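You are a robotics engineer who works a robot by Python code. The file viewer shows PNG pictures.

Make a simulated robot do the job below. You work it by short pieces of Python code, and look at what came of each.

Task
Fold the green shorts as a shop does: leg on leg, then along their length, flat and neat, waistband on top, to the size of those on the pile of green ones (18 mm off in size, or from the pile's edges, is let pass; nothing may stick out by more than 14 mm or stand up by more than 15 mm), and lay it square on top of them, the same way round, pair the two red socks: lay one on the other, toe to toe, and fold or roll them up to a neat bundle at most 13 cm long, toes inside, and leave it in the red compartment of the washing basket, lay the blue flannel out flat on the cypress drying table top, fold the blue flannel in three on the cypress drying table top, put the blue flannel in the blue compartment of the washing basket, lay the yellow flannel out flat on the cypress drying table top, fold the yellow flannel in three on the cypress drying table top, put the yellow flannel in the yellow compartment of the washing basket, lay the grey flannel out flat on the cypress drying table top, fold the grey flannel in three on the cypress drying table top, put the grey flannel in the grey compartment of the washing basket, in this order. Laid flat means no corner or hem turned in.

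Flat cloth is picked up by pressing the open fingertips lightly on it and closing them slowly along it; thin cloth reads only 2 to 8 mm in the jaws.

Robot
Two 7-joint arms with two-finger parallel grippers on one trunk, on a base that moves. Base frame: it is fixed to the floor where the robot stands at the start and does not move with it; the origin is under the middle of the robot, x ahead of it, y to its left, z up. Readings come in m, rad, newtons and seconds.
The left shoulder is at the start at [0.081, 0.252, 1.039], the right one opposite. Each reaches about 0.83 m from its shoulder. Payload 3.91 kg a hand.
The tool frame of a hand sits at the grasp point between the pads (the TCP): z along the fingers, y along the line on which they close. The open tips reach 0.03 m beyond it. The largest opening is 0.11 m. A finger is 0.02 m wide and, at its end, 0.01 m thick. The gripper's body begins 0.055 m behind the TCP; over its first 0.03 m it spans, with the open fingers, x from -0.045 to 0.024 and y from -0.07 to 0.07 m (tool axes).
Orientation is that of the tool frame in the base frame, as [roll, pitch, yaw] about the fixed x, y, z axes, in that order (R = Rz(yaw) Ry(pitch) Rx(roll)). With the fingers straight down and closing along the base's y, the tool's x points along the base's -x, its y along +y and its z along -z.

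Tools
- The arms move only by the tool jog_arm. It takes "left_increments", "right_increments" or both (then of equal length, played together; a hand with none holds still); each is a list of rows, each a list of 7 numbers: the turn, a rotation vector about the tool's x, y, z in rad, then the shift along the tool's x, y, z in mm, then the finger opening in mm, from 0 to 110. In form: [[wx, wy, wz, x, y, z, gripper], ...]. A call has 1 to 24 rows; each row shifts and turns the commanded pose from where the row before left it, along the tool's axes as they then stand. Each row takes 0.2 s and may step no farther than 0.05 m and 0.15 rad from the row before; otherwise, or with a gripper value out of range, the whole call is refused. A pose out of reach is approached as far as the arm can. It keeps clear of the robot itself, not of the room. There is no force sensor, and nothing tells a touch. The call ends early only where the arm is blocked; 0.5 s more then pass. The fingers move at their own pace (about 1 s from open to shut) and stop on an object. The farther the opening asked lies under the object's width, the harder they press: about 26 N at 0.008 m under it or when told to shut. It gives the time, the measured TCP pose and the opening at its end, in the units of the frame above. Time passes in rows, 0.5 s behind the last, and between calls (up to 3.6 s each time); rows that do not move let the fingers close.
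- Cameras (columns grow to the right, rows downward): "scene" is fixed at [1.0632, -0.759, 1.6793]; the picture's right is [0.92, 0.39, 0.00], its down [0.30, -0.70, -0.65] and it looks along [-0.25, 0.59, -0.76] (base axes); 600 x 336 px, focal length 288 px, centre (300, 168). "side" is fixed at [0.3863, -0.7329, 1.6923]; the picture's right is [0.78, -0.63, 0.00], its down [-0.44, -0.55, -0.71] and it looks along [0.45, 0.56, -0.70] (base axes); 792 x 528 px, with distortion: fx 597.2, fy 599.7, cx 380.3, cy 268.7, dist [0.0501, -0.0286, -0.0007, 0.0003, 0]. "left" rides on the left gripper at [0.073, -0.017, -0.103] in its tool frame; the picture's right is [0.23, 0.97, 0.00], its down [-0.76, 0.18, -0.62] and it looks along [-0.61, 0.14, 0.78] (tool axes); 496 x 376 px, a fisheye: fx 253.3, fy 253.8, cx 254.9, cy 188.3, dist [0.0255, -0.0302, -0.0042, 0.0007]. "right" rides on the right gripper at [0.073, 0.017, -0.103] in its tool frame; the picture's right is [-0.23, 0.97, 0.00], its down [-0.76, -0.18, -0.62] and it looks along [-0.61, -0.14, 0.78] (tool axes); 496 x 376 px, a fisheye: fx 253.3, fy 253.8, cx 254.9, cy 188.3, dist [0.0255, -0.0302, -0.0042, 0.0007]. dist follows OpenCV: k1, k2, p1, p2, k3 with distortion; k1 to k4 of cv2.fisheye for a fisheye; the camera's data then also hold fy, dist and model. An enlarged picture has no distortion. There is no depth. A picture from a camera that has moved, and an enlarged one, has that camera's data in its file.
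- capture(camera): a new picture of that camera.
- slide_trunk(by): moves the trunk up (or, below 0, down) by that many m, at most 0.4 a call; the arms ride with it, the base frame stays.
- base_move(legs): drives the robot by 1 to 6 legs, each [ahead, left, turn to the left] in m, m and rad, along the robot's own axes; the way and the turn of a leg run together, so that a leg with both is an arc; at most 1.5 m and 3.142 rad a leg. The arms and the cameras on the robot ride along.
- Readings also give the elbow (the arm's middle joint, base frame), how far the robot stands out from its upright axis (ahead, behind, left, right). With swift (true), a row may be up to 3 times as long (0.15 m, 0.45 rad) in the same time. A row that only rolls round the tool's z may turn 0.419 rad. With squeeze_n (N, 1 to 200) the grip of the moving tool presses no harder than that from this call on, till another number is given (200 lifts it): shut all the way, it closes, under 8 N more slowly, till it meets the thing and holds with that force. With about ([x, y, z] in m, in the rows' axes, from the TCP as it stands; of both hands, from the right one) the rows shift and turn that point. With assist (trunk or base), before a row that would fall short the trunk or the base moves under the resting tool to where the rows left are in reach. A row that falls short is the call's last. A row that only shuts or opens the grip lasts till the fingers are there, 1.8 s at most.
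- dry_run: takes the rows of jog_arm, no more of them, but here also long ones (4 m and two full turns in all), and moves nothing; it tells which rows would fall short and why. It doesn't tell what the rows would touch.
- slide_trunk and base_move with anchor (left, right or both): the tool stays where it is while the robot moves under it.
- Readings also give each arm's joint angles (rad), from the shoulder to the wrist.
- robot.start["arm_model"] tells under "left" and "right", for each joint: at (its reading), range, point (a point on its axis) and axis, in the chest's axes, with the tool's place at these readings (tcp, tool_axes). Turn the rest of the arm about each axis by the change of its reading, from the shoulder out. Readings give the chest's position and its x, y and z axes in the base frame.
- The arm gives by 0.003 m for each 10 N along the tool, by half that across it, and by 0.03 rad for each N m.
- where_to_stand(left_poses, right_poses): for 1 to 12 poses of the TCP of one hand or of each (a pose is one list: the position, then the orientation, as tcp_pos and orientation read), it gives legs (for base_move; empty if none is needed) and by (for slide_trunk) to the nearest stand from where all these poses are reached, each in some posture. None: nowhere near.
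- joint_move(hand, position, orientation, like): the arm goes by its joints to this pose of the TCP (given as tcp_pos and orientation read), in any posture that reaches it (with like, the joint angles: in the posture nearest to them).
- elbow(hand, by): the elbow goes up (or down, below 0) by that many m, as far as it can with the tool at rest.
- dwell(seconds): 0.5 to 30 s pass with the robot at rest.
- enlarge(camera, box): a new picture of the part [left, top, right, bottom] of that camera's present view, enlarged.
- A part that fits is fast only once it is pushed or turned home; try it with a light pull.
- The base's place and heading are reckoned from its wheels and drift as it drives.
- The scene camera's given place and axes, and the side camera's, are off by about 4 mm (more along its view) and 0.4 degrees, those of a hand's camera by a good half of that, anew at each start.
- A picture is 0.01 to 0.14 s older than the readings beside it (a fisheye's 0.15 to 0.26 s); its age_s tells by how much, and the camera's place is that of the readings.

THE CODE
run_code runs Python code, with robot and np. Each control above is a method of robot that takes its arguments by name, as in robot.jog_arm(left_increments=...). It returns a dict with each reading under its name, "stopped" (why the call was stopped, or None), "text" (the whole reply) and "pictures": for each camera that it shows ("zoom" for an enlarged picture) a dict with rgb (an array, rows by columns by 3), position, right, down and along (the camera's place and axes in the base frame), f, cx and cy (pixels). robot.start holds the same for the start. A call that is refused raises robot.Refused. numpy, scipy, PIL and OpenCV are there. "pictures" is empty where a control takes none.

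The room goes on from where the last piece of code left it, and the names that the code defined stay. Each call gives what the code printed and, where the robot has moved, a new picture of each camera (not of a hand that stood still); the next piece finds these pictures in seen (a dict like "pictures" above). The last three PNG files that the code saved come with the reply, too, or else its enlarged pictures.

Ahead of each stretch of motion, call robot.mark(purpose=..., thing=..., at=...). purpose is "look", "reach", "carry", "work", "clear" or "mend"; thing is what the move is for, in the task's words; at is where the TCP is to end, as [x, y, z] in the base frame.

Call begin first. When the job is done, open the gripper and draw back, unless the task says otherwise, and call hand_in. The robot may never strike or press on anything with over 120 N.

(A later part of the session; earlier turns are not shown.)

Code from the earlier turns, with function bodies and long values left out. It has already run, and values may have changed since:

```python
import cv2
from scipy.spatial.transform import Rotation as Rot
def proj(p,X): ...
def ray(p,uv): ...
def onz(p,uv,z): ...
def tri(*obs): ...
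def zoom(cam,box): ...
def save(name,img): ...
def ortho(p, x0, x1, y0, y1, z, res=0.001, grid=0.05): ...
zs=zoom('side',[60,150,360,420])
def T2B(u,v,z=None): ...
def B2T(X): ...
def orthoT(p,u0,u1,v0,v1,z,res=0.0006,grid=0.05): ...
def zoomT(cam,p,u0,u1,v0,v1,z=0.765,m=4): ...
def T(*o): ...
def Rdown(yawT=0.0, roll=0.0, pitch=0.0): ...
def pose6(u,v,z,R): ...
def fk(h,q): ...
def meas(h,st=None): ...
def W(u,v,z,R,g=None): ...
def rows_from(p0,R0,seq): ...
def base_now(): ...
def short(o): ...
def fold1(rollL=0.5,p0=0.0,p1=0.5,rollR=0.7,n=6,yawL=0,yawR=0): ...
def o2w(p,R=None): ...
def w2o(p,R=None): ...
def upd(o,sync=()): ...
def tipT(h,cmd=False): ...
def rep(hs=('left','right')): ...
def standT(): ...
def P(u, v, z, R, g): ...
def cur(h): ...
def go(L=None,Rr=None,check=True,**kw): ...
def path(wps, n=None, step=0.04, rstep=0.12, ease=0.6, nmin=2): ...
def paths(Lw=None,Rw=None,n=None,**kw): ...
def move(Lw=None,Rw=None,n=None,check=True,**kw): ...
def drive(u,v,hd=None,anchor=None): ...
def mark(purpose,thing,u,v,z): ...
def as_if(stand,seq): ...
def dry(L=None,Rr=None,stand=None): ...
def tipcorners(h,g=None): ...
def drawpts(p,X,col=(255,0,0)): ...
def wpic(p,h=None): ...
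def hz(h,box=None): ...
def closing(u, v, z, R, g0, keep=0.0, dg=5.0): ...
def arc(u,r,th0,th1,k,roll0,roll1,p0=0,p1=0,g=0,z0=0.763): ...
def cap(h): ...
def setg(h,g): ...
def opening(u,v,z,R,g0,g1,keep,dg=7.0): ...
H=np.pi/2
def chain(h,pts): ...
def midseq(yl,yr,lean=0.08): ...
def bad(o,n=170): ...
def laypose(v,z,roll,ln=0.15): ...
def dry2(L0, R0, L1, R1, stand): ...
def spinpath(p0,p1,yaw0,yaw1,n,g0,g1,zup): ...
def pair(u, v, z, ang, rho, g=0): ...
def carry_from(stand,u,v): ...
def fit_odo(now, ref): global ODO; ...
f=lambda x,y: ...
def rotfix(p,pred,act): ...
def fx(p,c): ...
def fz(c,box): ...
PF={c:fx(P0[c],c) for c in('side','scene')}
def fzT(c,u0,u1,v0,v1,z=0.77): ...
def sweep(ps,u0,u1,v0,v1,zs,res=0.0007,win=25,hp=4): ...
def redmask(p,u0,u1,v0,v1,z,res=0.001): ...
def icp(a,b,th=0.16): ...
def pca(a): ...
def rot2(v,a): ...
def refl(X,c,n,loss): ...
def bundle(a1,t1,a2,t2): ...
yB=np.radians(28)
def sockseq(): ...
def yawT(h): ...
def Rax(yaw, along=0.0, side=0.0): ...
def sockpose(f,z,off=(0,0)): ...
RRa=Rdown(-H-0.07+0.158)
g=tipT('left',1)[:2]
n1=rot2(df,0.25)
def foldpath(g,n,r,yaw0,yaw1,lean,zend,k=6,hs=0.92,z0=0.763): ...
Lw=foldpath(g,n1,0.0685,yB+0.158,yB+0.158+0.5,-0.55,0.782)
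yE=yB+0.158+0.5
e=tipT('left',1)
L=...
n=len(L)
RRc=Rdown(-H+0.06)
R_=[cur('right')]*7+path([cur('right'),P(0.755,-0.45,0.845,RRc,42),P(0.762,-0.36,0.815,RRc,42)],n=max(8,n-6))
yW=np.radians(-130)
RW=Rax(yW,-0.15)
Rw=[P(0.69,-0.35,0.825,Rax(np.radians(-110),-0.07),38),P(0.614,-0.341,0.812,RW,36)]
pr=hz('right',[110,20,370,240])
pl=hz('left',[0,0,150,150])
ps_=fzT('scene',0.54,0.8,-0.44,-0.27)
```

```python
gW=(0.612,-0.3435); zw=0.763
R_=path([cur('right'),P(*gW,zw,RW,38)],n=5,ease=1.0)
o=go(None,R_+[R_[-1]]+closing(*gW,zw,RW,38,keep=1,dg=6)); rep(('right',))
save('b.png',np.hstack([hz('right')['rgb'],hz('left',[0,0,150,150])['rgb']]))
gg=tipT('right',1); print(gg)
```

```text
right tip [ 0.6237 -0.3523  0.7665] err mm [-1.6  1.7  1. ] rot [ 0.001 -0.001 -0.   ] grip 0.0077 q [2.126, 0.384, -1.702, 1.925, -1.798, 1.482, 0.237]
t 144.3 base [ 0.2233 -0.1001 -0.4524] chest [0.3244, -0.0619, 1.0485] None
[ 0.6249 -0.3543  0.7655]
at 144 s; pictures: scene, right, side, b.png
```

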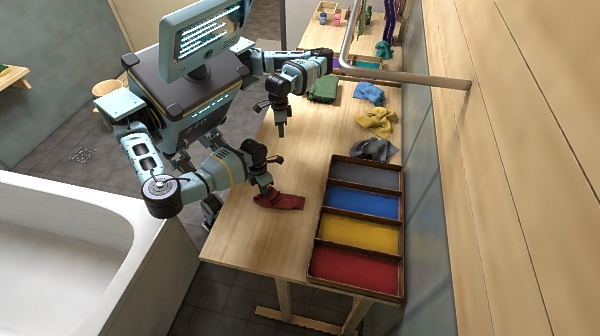

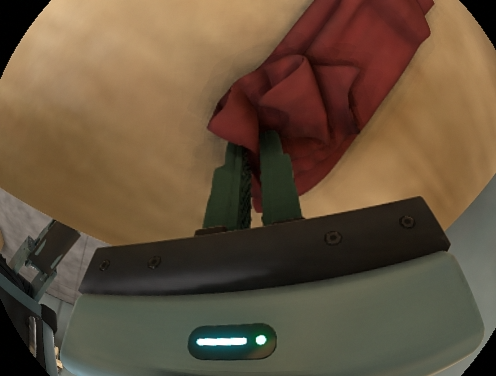

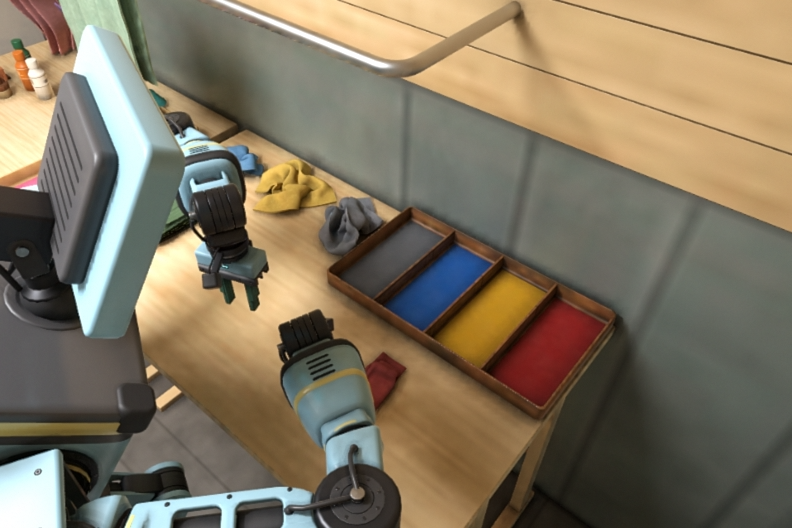

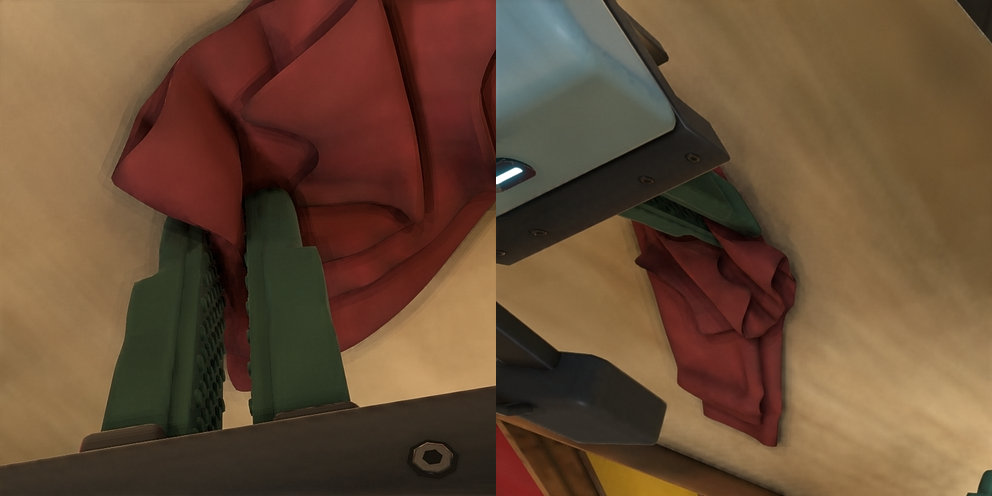

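```python
mark('work','red socks',0.742,-0.362,0.82)
def rollpath(lean):
    out=[]
    for f in np.linspace(0,1,7)[1:]:
        th=np.pi*f; s=(1-np.cos(th))/2
        out.append(P(0.625+0.118*s,-0.354-0.008*s,0.766+0.052*np.sin(th)+0.024*f**1.5,Rax(yW+np.radians(64)*f,-0.15+(lean+0.15)*f),0))
    return out
for ln_ in(0.45,0.35,0.25,0.15):
    b_=bad(dry(None,rollpath(ln_)),100); print(ln_,b_)
    if not b_: break
o=move(None,rollpath(ln_),n=13); rep(('right',))
pr=hz('right',[110,20,370,240]); pl=hz('left',[0,20,150,170]); ps_=fzT('scene',0.6,0.84,-0.45,-0.27)
save('c.png',np.hstack([orthoT(p,0.6,0.84,-0.45,-0.27,0.775,res=0.0004,grid=0.02) for p in(pr,pl,ps_)]))
save('b.png',np.hstack([pr['rgb'],pl['rgb']]))
```

```text
0.45 {'right': "row 6 (row 6: the arm would meet the robot's body; short by 0.01 m and 0.087 rad; no clear posture r"}
0.35 {}
right tip [ 0.741  -0.3614  0.7898] err mm [-2.2  0.1 -0.2] rot [ 0.003 -0.004 -0.004] grip 0.0077 q [2.126, -0.182, -1.703, 0.67, -1.496, 1.813, -1.59]
t 147.4 base [ 0.2233 -0.1001 -0.4524] chest [0.3236, -0.0614, 1.0509] None
at 147 s; pictures: scene, right, side, c.png, b.png
```

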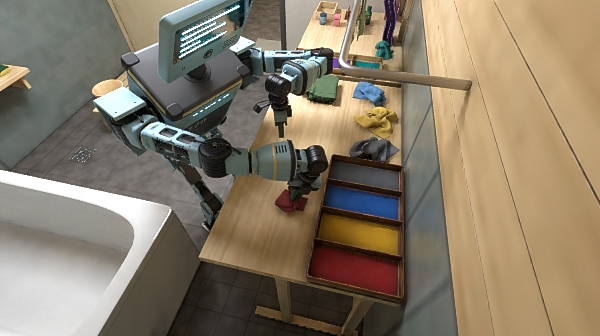

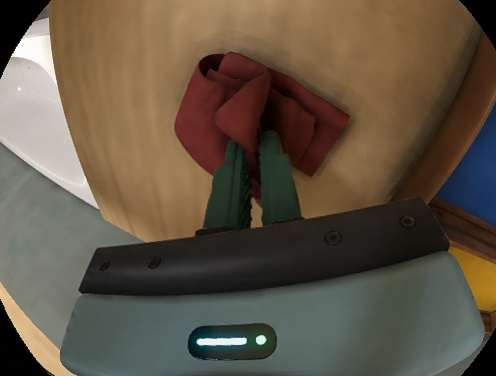

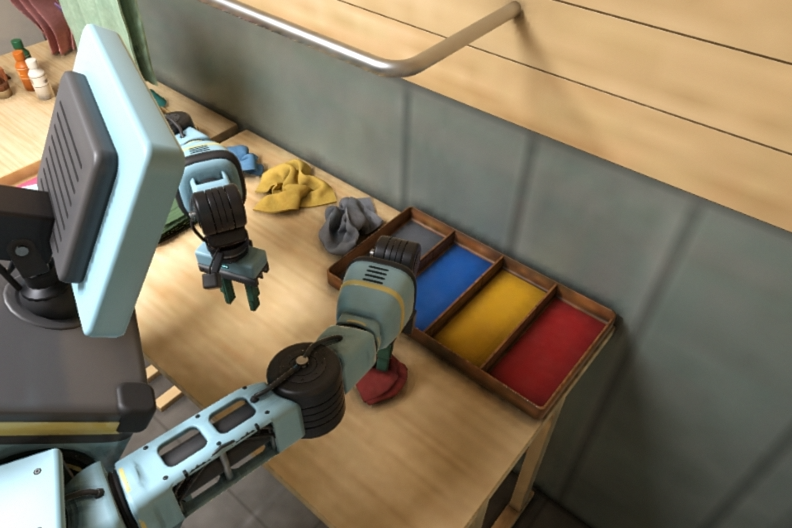

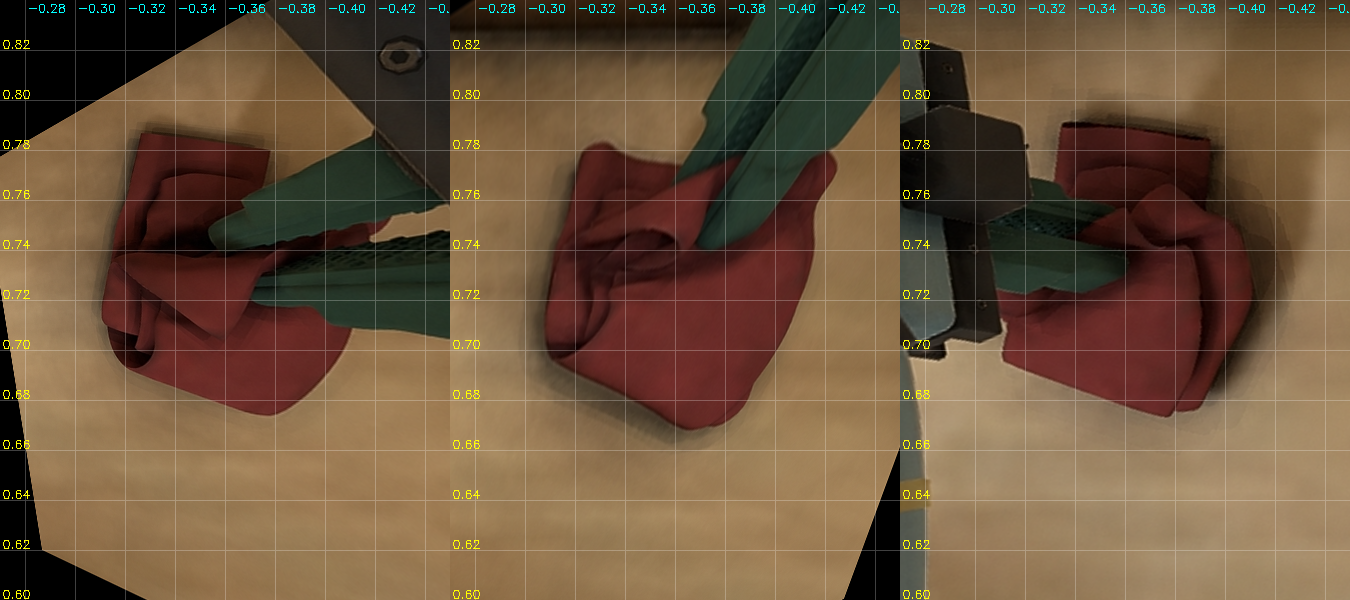

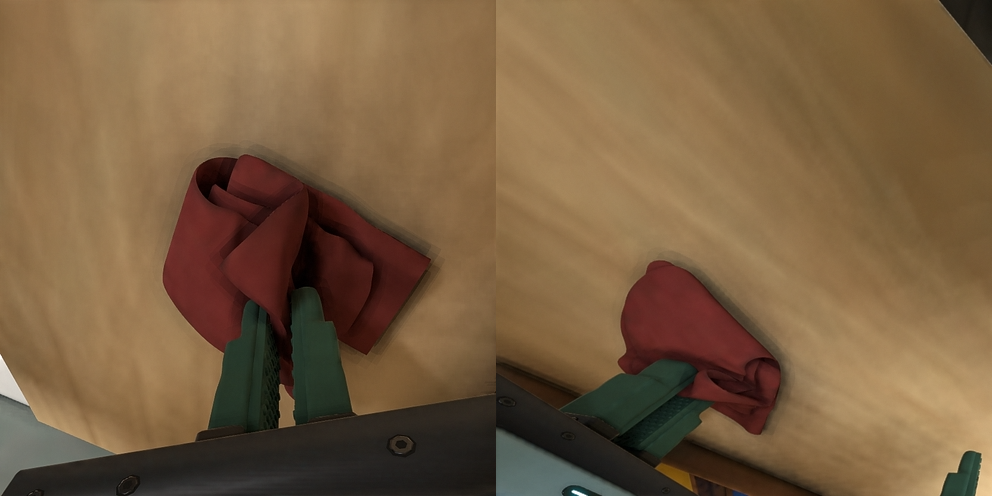

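```python
yF=yW+np.radians(64)
R_=path([cur('right'),P(0.751,-0.359,0.783,Rax(yF,0.28),0)],n=3)
o=go(None,R_)
mark('clear','red socks',0.735,-0.36,0.88)
R_=[P(0.752,-0.359,0.783,Rax(yF,0.28),g_) for g_ in(15,25)]
R_+=path([R_[-1],P(0.763,-0.354,0.805,Rax(yF,0.17),30),P(0.755,-0.356,0.84,Rax(yF+0.25,0.05),55),P(0.735,-0.36,0.845,Rdown(-0.2),110)])
o=go(None,R_); rep(('right',))
pr=hz('right',[110,20,370,240]); pl=hz('left',[0,20,150,170]); ps_=fzT('scene',0.6,0.84,-0.45,-0.27)
save('c.png',np.hstack([orthoT(p,0.6,0.84,-0.45,-0.27,0.775,res=0.0004,grid=0.02) for p in(pr,pl,ps_)]))
save('b.png',np.hstack([pr['rgb'],pl['rgb']]))
```

```text
right tip [ 0.7332 -0.3592  0.8457] err mm [-2.1  0.4  0.7] rot [ 0.001 -0.003 -0.002] grip 0.1102 q [2.204, 0.166, -1.564, 1.3, -1.532, 1.593, -2.258]
t 151.4 base [ 0.2233 -0.1001 -0.4524] chest [0.3236, -0.0613, 1.0509] None
at 151 s; pictures: scene, right, side, c.png, b.png
```

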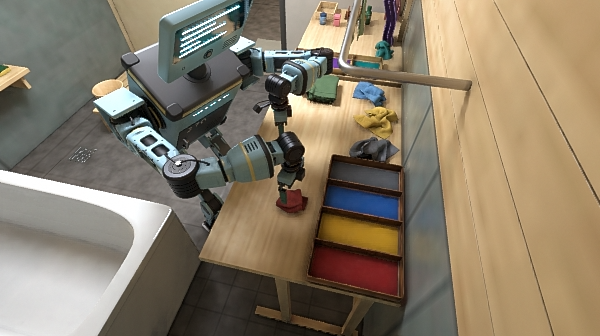

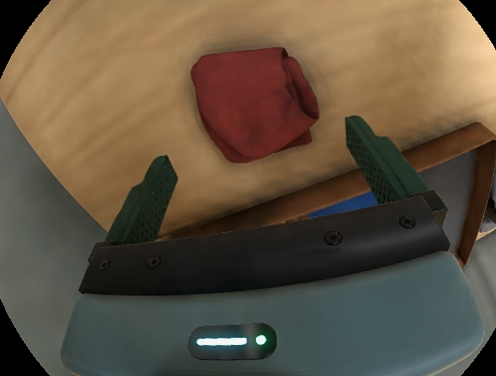

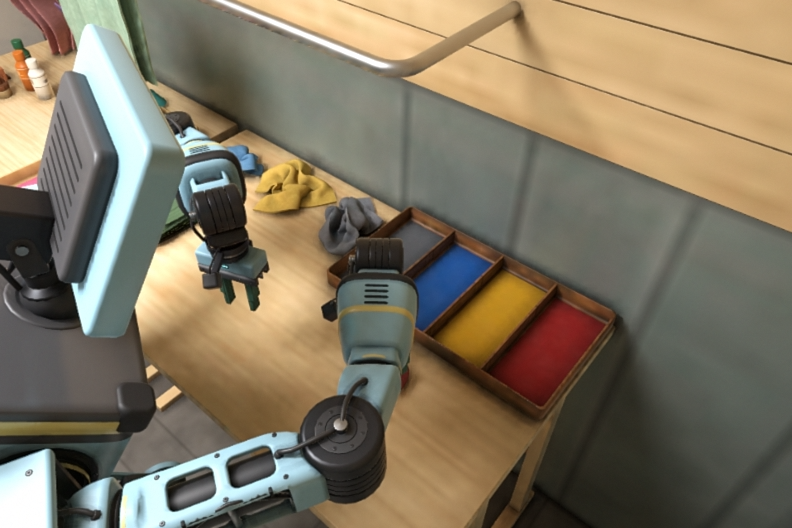

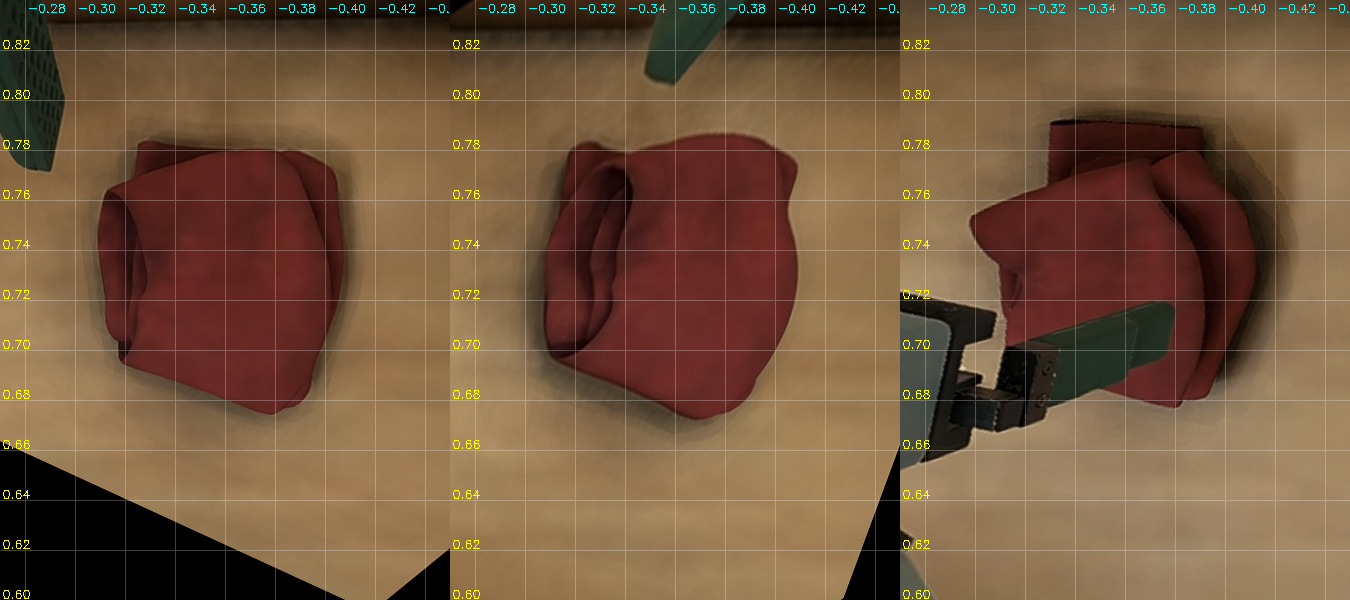

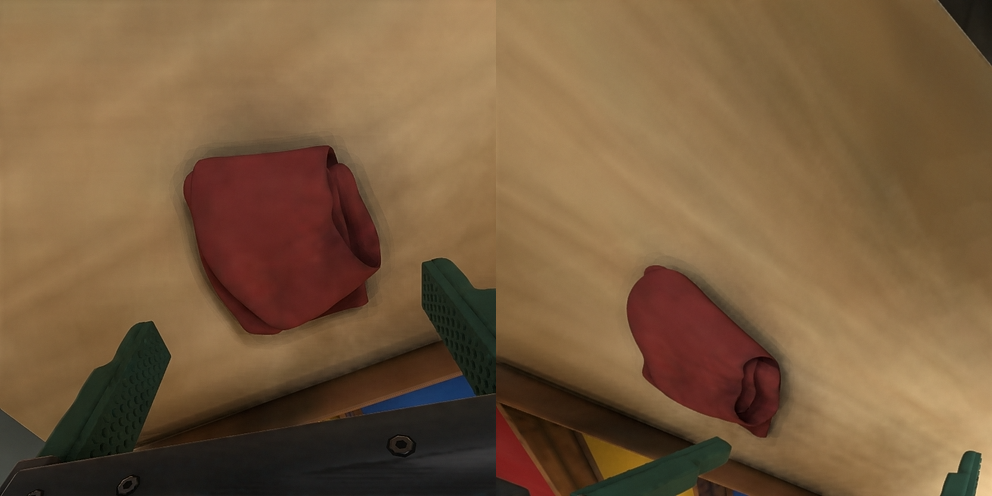

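```python
mark('reach','red socks',0.742,-0.358,0.792)
RB=Rdown(-0.08); gB=(0.742,-0.3585)
R_=path([cur('right'),P(*gB,0.80,RB,110),P(*gB,0.7615,RB,110)],n=7,ease=1.0)
o=go(None,R_); rep(('right',))
a=hz('right',[110,40,390,260])
o=go(None,[P(*gB,0.7615,RB,g_) for g_ in (98,86,74,62,52,42,33,24,15,6,6,6)],squeeze_n=6); rep(('right',))
save('b.png',np.hstack([a['rgb'],hz('right',[110,40,390,260])['rgb']])); save('c.png',np.hstack([hz('left',[0,20,150,170])['rgb']]))
```

```text
right tip [ 0.7393 -0.3595  0.7593] err mm [-2.5 -1.5 -2.2] rot [-0.    -0.001 -0.003] grip 0.1102 q [2.075, 0.136, -1.632, 1.237, -1.625, 1.475, -2.407]
t 153.3 base [ 0.2233 -0.1001 -0.4524] chest [0.3236, -0.0614, 1.0509] None
right tip [ 0.7395 -0.3589  0.7598] err mm [-2.6 -1.  -1.7] rot [ 0.002 -0.006 -0.002] grip 0.0233 q [2.075, 0.138, -1.63, 1.239, -1.627, 1.473, -2.407]
t 168.6 base [ 0.2233 -0.1001 -0.4524] chest [0.3235, -0.0614, 1.0509] None
at 169 s; pictures: scene, right, side, b.png, c.png
```

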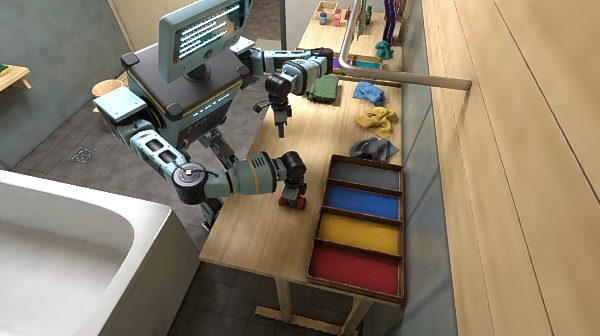

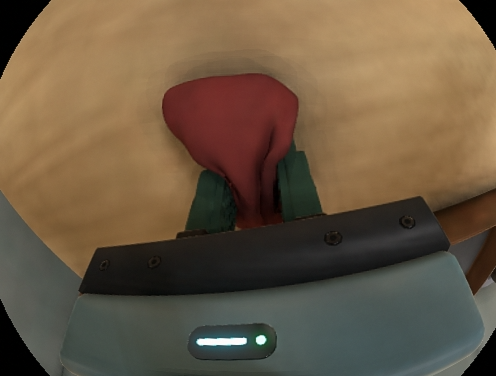

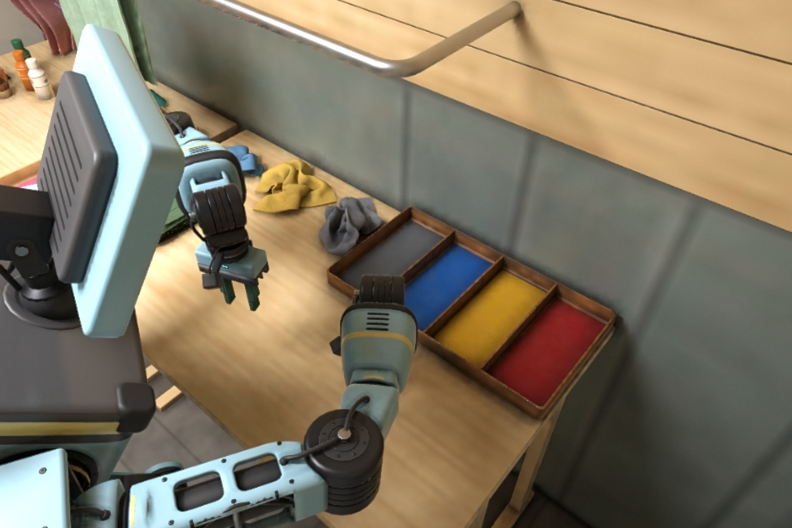

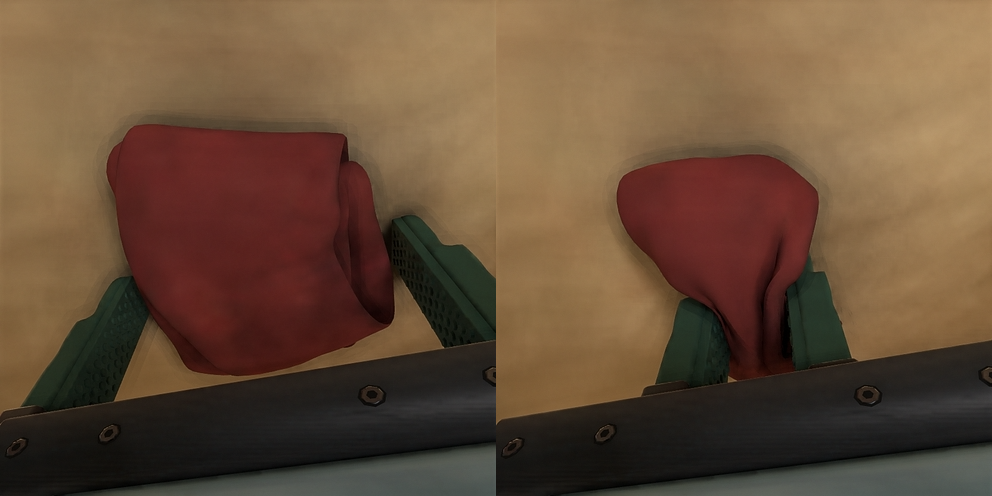

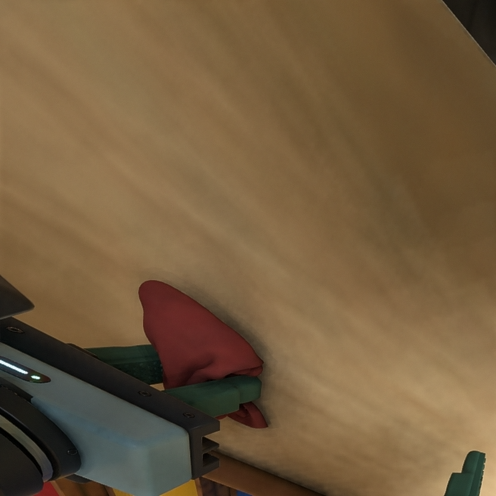

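```python
mark('carry','red socks',0.955,-0.567,0.81)
o=move(None,[P(0.742,-0.365,0.83,RB,6),P(0.735,-0.41,0.875,Rdown(-0.04,0,0.1),6)],n=8); rep(('right',))
a=hz('left',[0,20,150,170]); b=fz('scene',[265,165,335,225])
o=drive(0.37,-0.095); rep()
pr=cap('right'); pl=cap('left')
save('a.png',np.hstack([a['rgb'],cv2.resize(b['rgb'],None,fx=496/336,fy=496/336)]))
save('c.png',np.hstack([orthoT(pr,0.7,1.15,-0.68,-0.25,0.80,res=0.0008),orthoT(pl,0.7,1.15,-0.4,0.03,0.80,res=0.0008),orthoT(PF['side'],0.7,1.15,-0.68,-0.05,0.80,res=0.0008)]))
```

```text
right tip [ 0.7345 -0.4091  0.8737] err mm [-0.7  0.7 -1.4] rot [ 0.003 -0.001 -0.002] grip 0.0213 q [2.246, 0.307, -1.548, 1.391, -1.553, 1.552, -2.468]
t 170.7 base [ 0.2233 -0.1001 -0.4524] chest [0.3235, -0.0613, 1.0514] None
left tip [ 0.7729 -0.1102  0.8806] err mm [0. 0. 0.] rot [0. 0. 0.] grip 0.0397 q [2.166, 0.77, -1.361, 2.325, -1.421, 1.723, -0.768]
right tip [ 0.8805 -0.4015  0.8721] err mm [0. 0. 0.] rot [0. 0. 0.] grip 0.0213 q [2.246, 0.305, -1.548, 1.391, -1.553, 1.553, -2.468]
t 174.4 base [ 0.3677 -0.0929 -0.4474] chest [0.4645, -0.0256, 1.0504] None
at 174 s; pictures: scene, right, left, side, a.png, c.png
```

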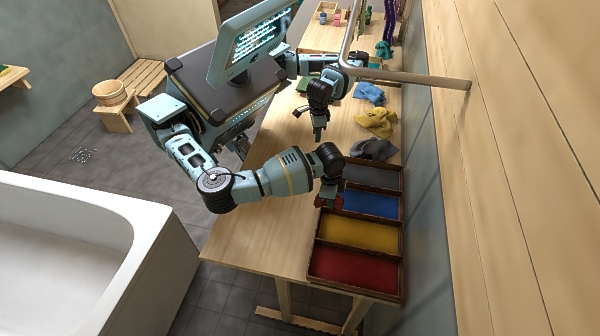

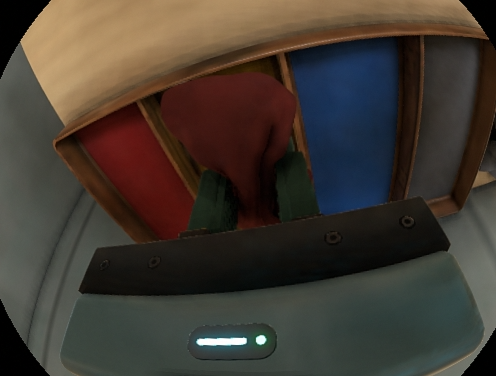

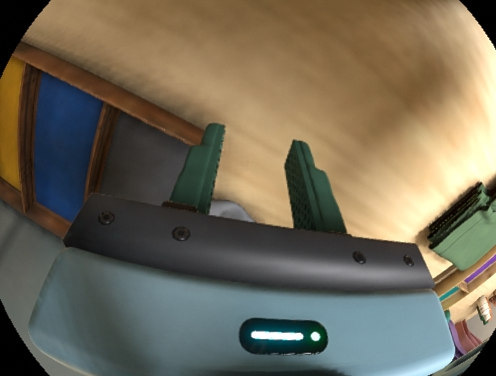

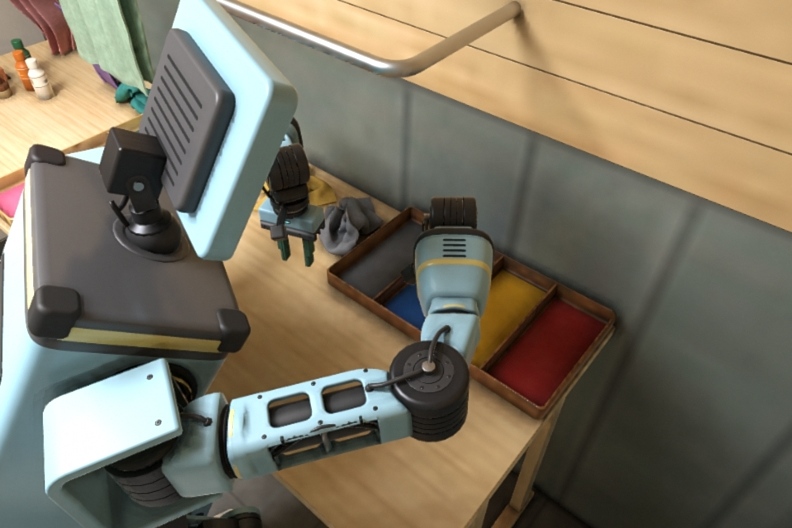

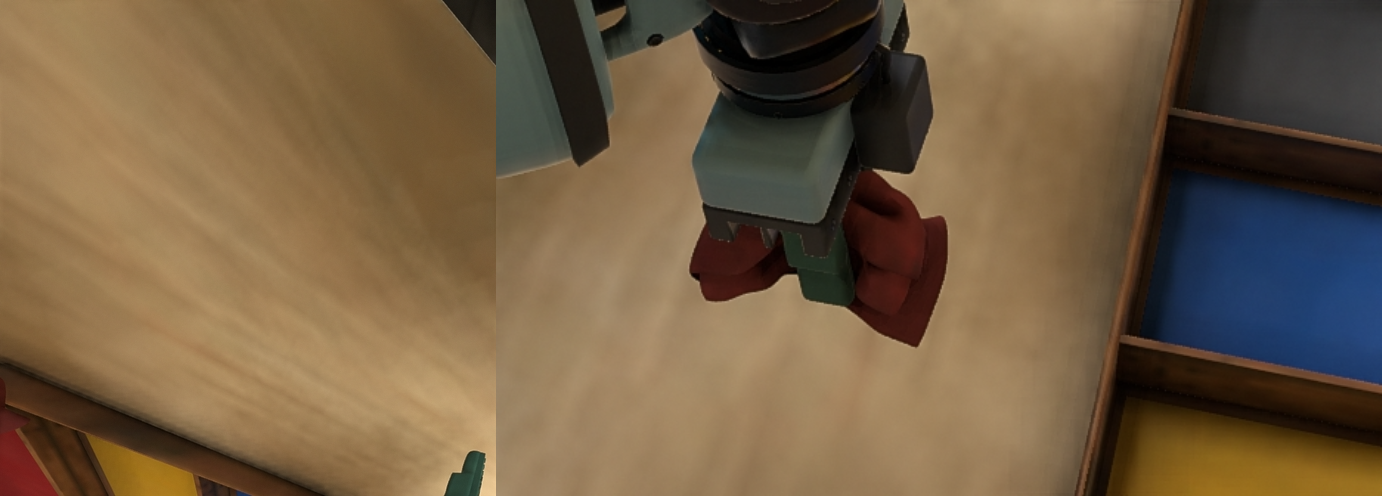

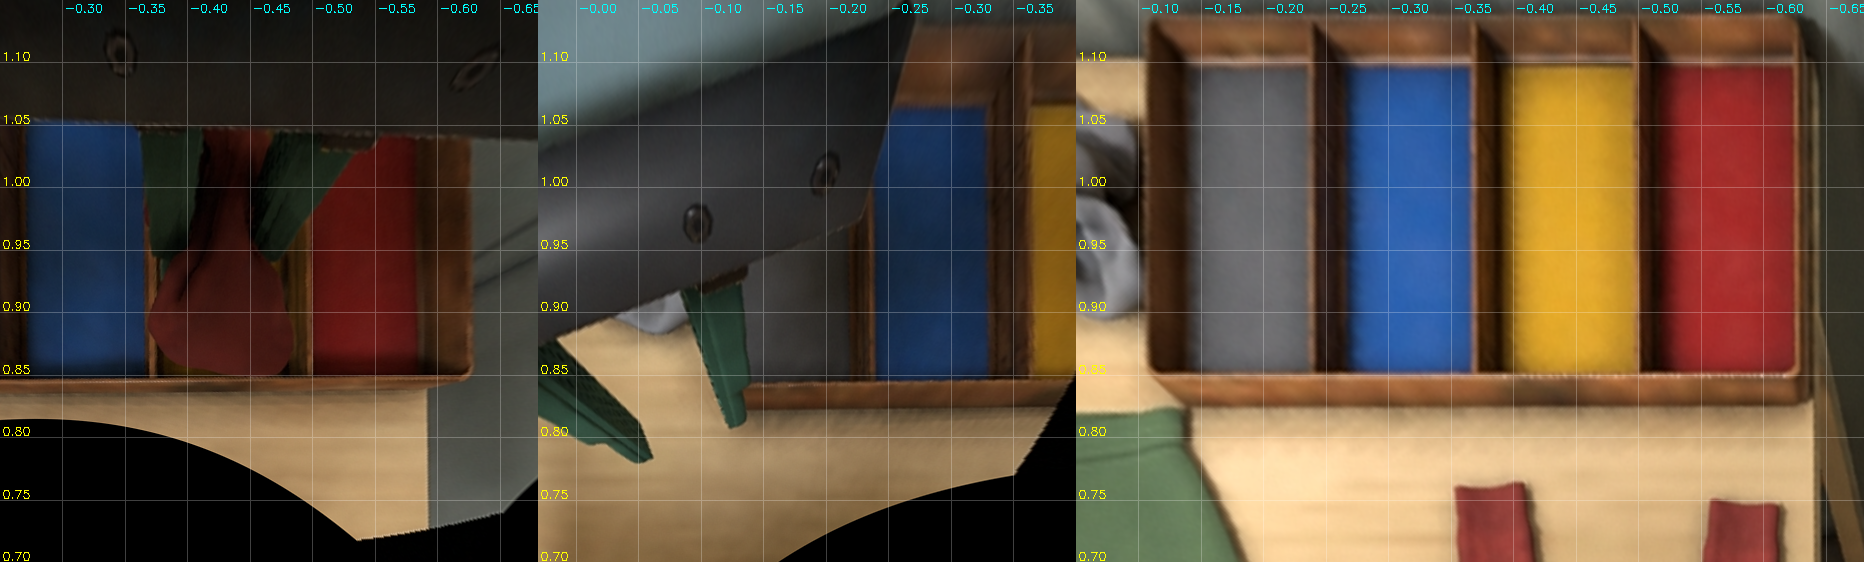

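```python
vR=-0.563
Rw=[P(0.955,-0.51,0.872,Rdown(-0.02,0,0.25),6),P(0.985,vR,0.835,Rdown(0,0,0.33),6),P(0.976,vR,0.797,Rdown(0,0,0.3),6),P(0.955,vR,0.773,Rdown(0,0,0.2),6)]
o=move(None,Rw,n=14); rep(('right',))
a=hz('right',[90,20,390,260])
mark('clear','red socks',0.90,-0.54,0.92)
R_=[P(0.955,vR,0.773+0.0006*i,Rdown(0,0,0.2),g_) for i,g_ in enumerate((35,50,62,72),1)]
R_+=path([R_[-1],P(0.948,vR,0.82,Rdown(0,0,0.2),72),P(0.925,vR+0.02,0.89,Rdown(0,0,0.12),72)],n=6)
o=go(None,R_,squeeze_n=200); rep(('right',))
pr=hz('right',[110,20,370,240]); ps_=fzT('scene',0.85,1.1,-0.64,-0.48); pd=fzT('side',0.85,1.1,-0.64,-0.48)
save('c.png',np.hstack([orthoT(p,0.85,1.08,-0.65,-0.48,0.78,res=0.0004,grid=0.02) for p in(pr,ps_,pd)]))
save('b.png',np.hstack([a['rgb'],pr['rgb']]))
```

```text
Traceback (most recent call last):
  File "code79", line 4, in <module>
    o=move(None,Rw,n=14); rep(('right',))
  File "code14", line 64, in move
    L,R_=paths(Lw,Rw,n,**kw); return go(L,R_,check=check)
                                     ~~^^^^^^^^^^^^^^^^^^
  File "code14", line 36, in go
    if bad: raise RuntimeError('dry run: %s'%bad)
            ^^^^^^^^^^^^^^^^^^^^^^^^^^^^^^^^^^^^^
RuntimeError: dry run: {'right hand would fall short': 'row 9 (row 9: joint 7 at its end (1 is at the shoulder); short by 0.018 m and 0.017 rad; another posture of the arm reaches the last pose; with assist the robot looks for a place from which the rows are in reach)'}
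at 174 s; pictures: scene, side
```

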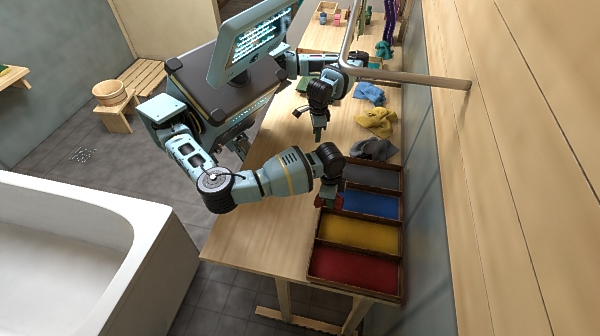

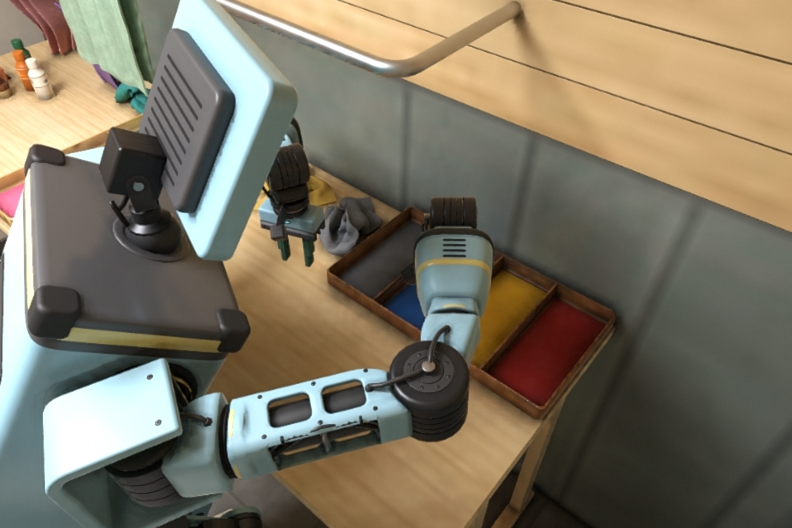

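```python
yw=-0.16
Rw=[P(0.955,-0.51,0.872,Rdown(-0.1,0,0.25),6),P(0.982,vR,0.835,Rdown(yw,0,0.3),6),P(0.974,vR,0.797,Rdown(yw,0,0.28),6),P(0.953,vR,0.773,Rdown(yw,0,0.2),6)]
o=move(None,Rw,n=14); rep(('right',))
a=hz('right',[90,20,390,260])
mark('clear','red socks',0.92,-0.54,0.92)
R_=[P(0.953,vR,0.773+0.0006*i,Rdown(yw,0,0.2),g_) for i,g_ in enumerate((35,50,62,72),1)]
R_+=path([R_[-1],P(0.946,vR,0.82,Rdown(yw,0,0.2),72),P(0.925,vR+0.02,0.89,Rdown(yw,0,0.12),72)],n=6)
o=go(None,R_,squeeze_n=200); rep(('right',))
pr=hz('right',[110,20,370,240]); ps_=fzT('scene',0.85,1.1,-0.64,-0.48); pd=fzT('side',0.85,1.1,-0.64,-0.48)
save('c.png',np.hstack([orthoT(p,0.85,1.08,-0.65,-0.48,0.78,res=0.0004,grid=0.02) for p in(pr,ps_,pd)]))
save('b.png',np.hstack([a['rgb'],pr['rgb']]))
```

```text
right tip [ 0.9527 -0.5625  0.7738] err mm [-0.5  0.5  0.8] rot [-0.003 -0.001 -0.001] grip 0.0208 q [2.065, 0.276, -1.55, 0.791, -1.646, 1.309, -2.909]
t 177.7 base [ 0.3679 -0.093  -0.4474] chest [0.4643, -0.0238, 1.0512] None
right tip [ 0.924  -0.5413  0.8897] err mm [-1.3  1.4 -0.3] rot [ 0.002  0.001 -0.   ] grip 0.0722 q [2.246, 0.321, -1.511, 0.937, -1.573, 1.574, -2.81]
t 190.0 base [ 0.3679 -0.093  -0.4474] chest [0.4642, -0.024, 1.0512] None
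at 190 s; pictures: scene, right, side, c.png, b.png
```

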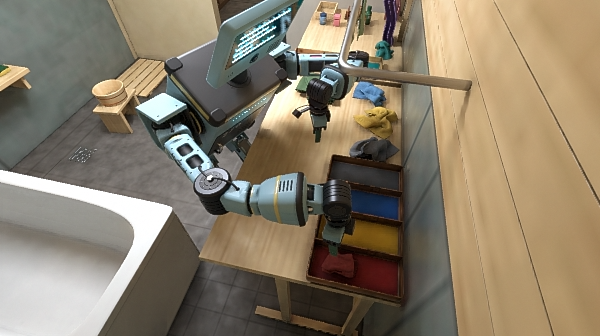

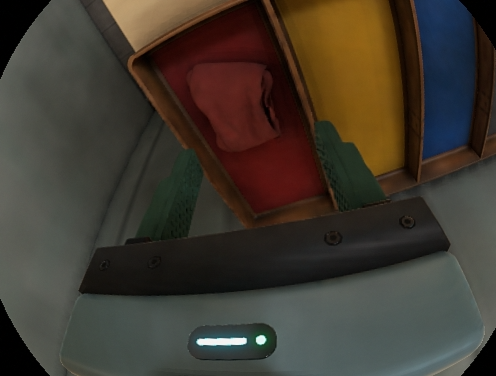

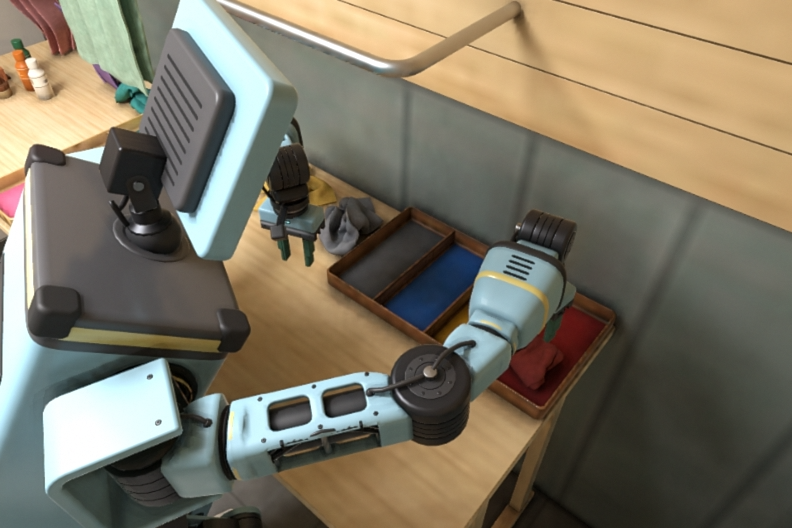

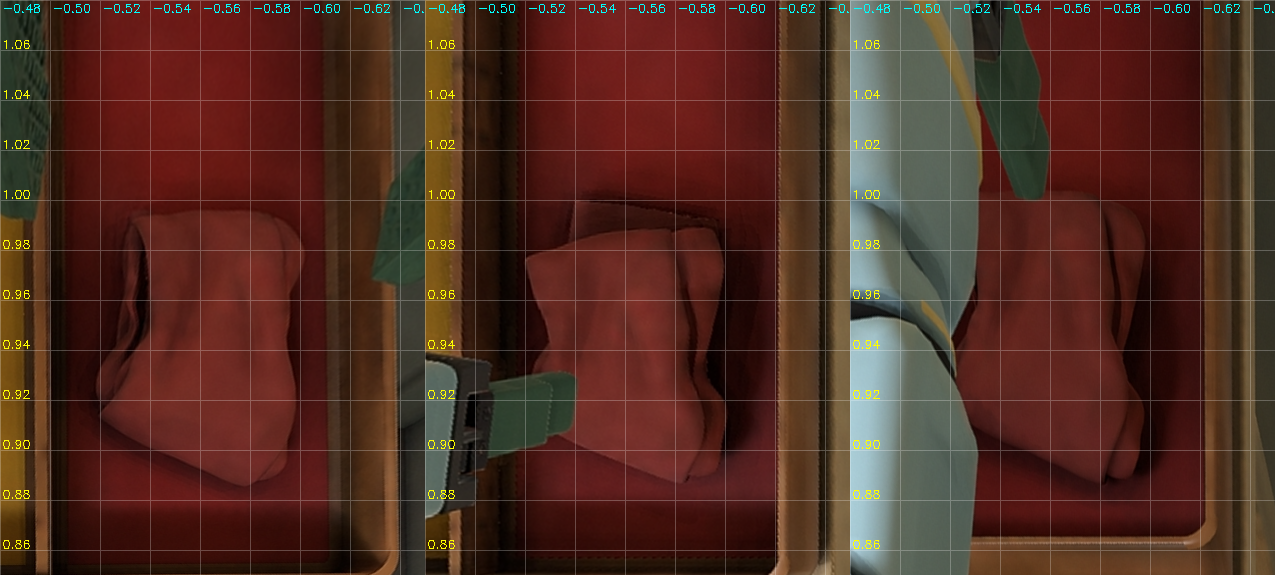

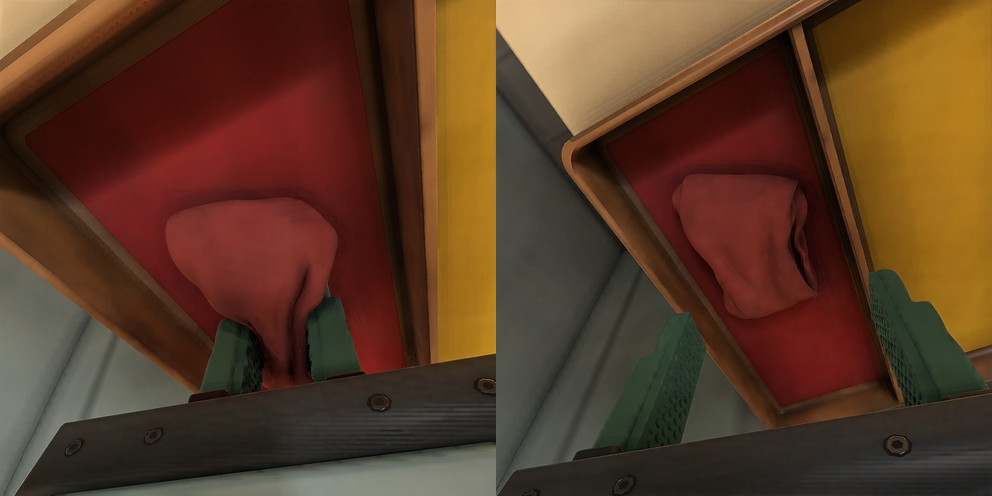

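```python
fb=fz('scene',[340,75,400,112]); fy=fz('scene',[345,102,407,142]); fg=fz('scene',[343,132,405,168])
up=lambda im,k=1.6: cv2.resize(im,None,fx=k,fy=k,interpolation=cv2.INTER_CUBIC)
save('a.png',up(fb['rgb'])); save('b.png',up(fy['rgb'])); save('c.png',orthoT(fx(zs,'side'),0.82,1.16,-0.12,0.52,0.775,res=0.0006))
```

```text
at 190 s; pictures: a.png, b.png, c.png
```

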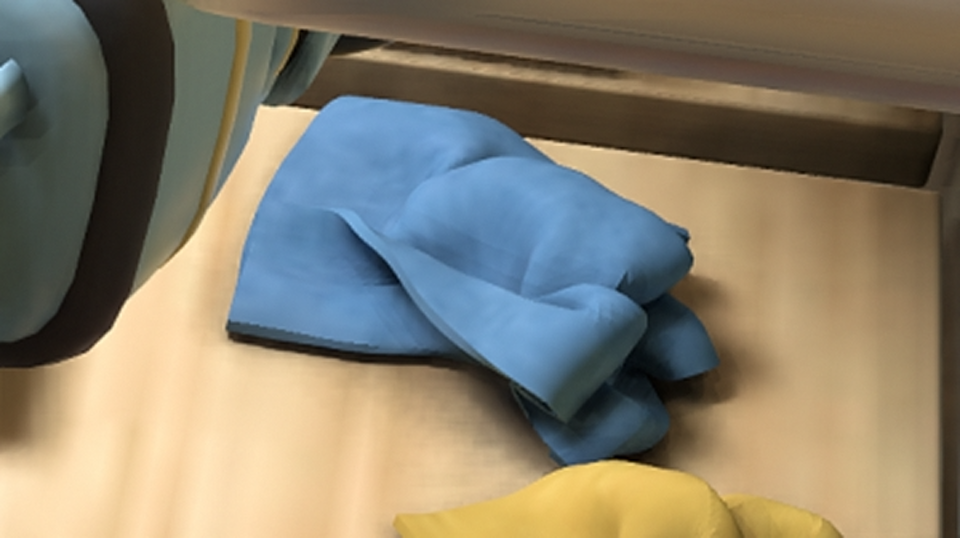

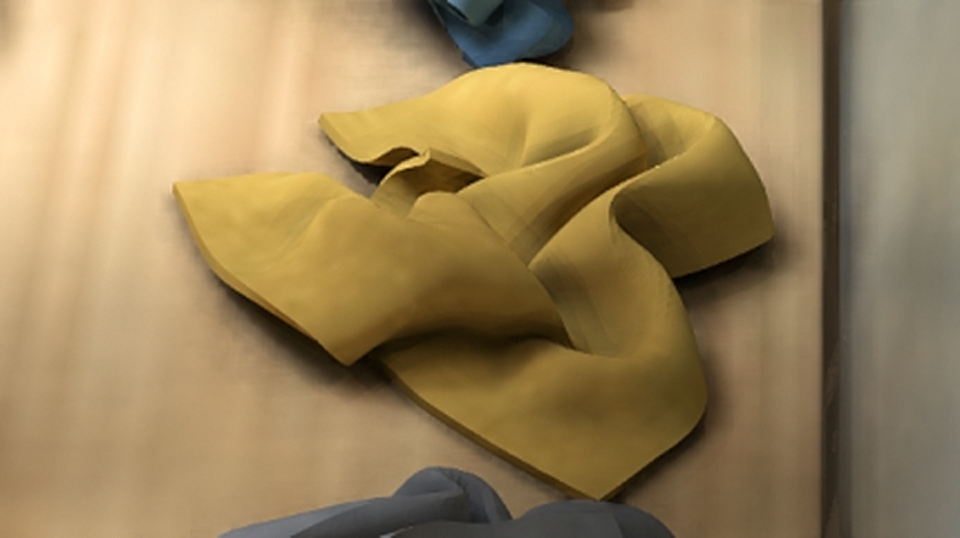

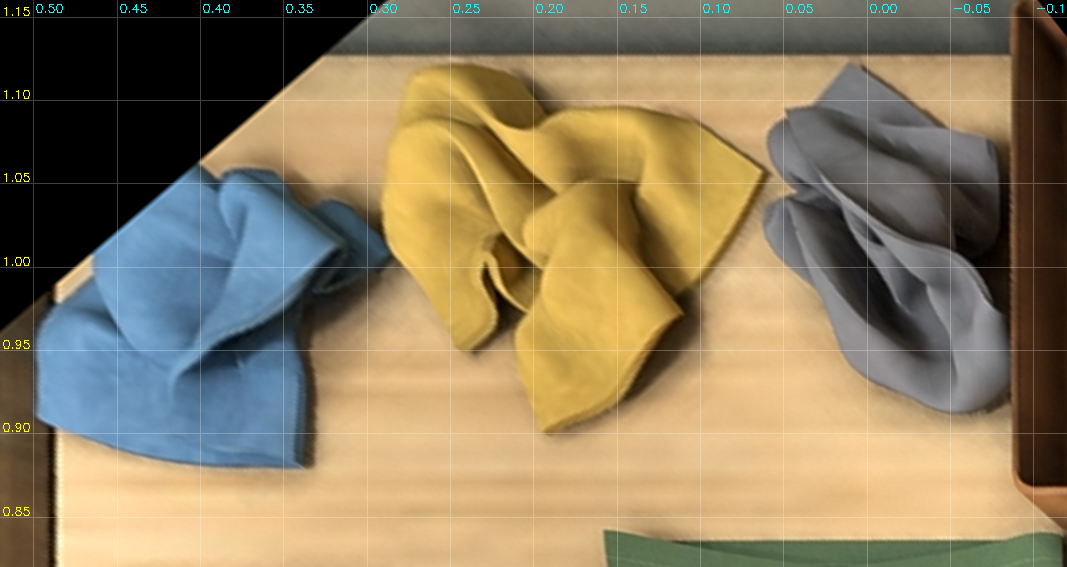

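```python
sc=fx(robot.capture(camera='scene')['pictures']['scene'],'scene'); sd=fx(robot.capture(camera='side')['pictures']['side'],'side')
def robotframe(X):
    s=standT(); d=Rot.from_euler('z',-s[2]).apply([X[0]-s[0],X[1]-s[1],X[2]]); return d
for a_,b_ in [((225,260),(222,88)),((294,98),(215,40))]:
    X,r_=T((sd,a_),(sc,b_)); print(X,r_,robotframe(X))
def lay_test(un,L_=0.26,vc=0.05,p_end=0.35):
    Ls=[];Rs=[]
    for u,z,p in[(0.72,1.06,0.5),(un+L_,1.03,0.6),(un+L_/2,0.90,0.5),(un+0.02,0.775,p_end),(un,0.80,p_end)]:
        Ls.append(P(u,vc+L_/2-0.015,z,Rdown(H,-0.2,p),0)); Rs.append(P(u,vc-L_/2+0.015,z,Rdown(-H,0.2,p),0))
    return Ls,Rs
for st in[(0.22,0.05,0),(0.2,0.05,0),(0.24,0.05,0)]:
    for un in(0.55,0.57):
        print(st,un,bad(dry(*lay_test(un),st),100))
```

```text
[ 0.5198 -0.2961  1.1903] [0.0043, 0.0043] [ 0.2248 -0.1174  1.1903]
[ 0.5891 -0.3836  1.3943] [0.0091, 0.0091] [ 0.3252 -0.1664  1.3943]
(0.22, 0.05, 0) 0.55 {'left ': 'row 4, 5 (row 4: joint 4 at its end (1 is at the shoulder); short by 0.09 m and 0.07 rad; the last p', 'right': 'row 4, 5 (row 4: joint 4 at its end (1 is at the shoulder); short by 0.091 m and 0.07 rad; the last '}
(0.22, 0.05, 0) 0.57 {'left ': 'row 4, 5 (row 4: joint 4 at its end (1 is at the shoulder); short by 0.042 m and 0.035 rad; the last', 'right': 'row 4, 5 (row 4: joint 4 at its end (1 is at the shoulder); short by 0.042 m and 0.035 rad; the last'}
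(0.2, 0.05, 0) 0.55 {'left ': 'row 4, 5 (row 4: joint 4 at its end (1 is at the shoulder); short by 0.045 m and 0.035 rad; the last', 'right': 'row 4, 5 (row 4: joint 4 at its end (1 is at the shoulder); short by 0.048 m and 0.035 rad; the last'}
(0.2, 0.05, 0) 0.57 {'left ': 'row 5 (row 5: joint 4 at its end (1 is at the shoulder); short by 0.029 m and 0.0 rad; the last pose', 'right': 'row 5 (row 5: joint 4 at its end (1 is at the shoulder); short by 0.029 m and 0.0 rad; the last pose'}
(0.24, 0.05, 0) 0.55 {'left ': 'row 4, 5 (row 4: joint 4 at its end (1 is at the shoulder); short by 0.123 m and 0.105 rad; the last', 'right': 'row 4, 5 (row 4: joint 4 at its end (1 is at the shoulder); short by 0.127 m and 0.105 rad; the last'}
(0.24, 0.05, 0) 0.57 {'left ': 'row 4, 5 (row 4: joint 4 at its end (1 is at the shoulder); short by 0.09 m and 0.07 rad; the last p', 'right': 'row 4, 5 (row 4: joint 4 at its end (1 is at the shoulder); short by 0.091 m and 0.07 rad; the last '}
at 190 s; pictures: scene, side
```

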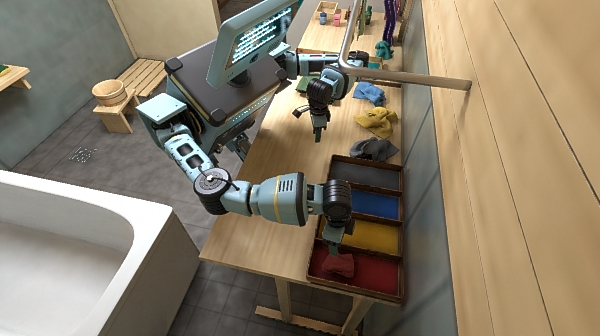

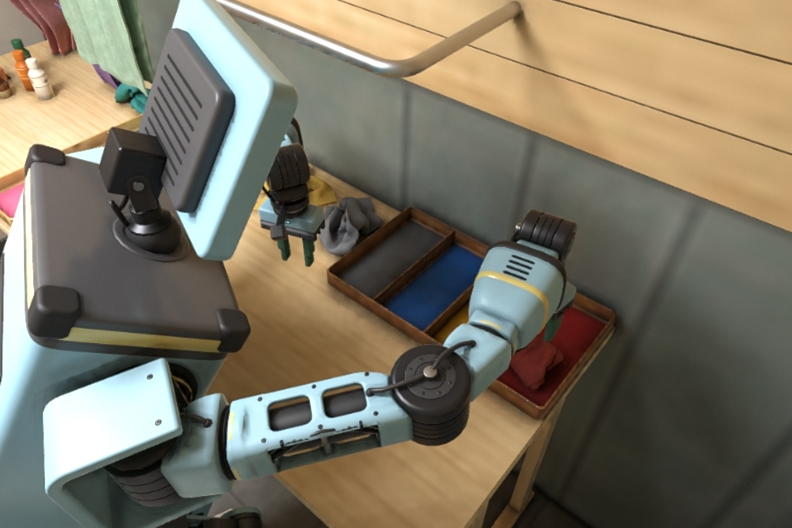

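```python
mark('reach','blue flannel',0.885,0.345,0.87)
o=drive(0.22,0.05,0.0); rep()
GREY0={'right':hz('right',[90,20,420,260])}; pl0=cap('left'); pr0=cap('right')
save('c.png',np.hstack([orthoT(pr0,0.75,1.15,-0.4,0.15,0.80,res=0.0008),orthoT(pl0,0.45,0.85,0.1,0.55,0.80,res=0.0008)]))
save('b.png',GREY0['right']['rgb'])
```

```text
left tip [0.5948 0.2046 0.8802] err mm [0. 0. 0.] rot [0. 0. 0.] grip 0.0397 q [2.166, 0.77, -1.361, 2.325, -1.421, 1.723, -0.768]
right tip [ 0.9118 -0.1231  0.8906] err mm [0. 0. 0.] rot [0. 0. 0.] grip 0.0722 q [2.246, 0.319, -1.511, 0.934, -1.571, 1.576, -2.812]
t 192.0 base [ 0.2196  0.049  -0.0204] chest [0.2892, 0.1104, 1.0515] None
at 192 s; pictures: scene, right, left, side, c.png, b.png
```

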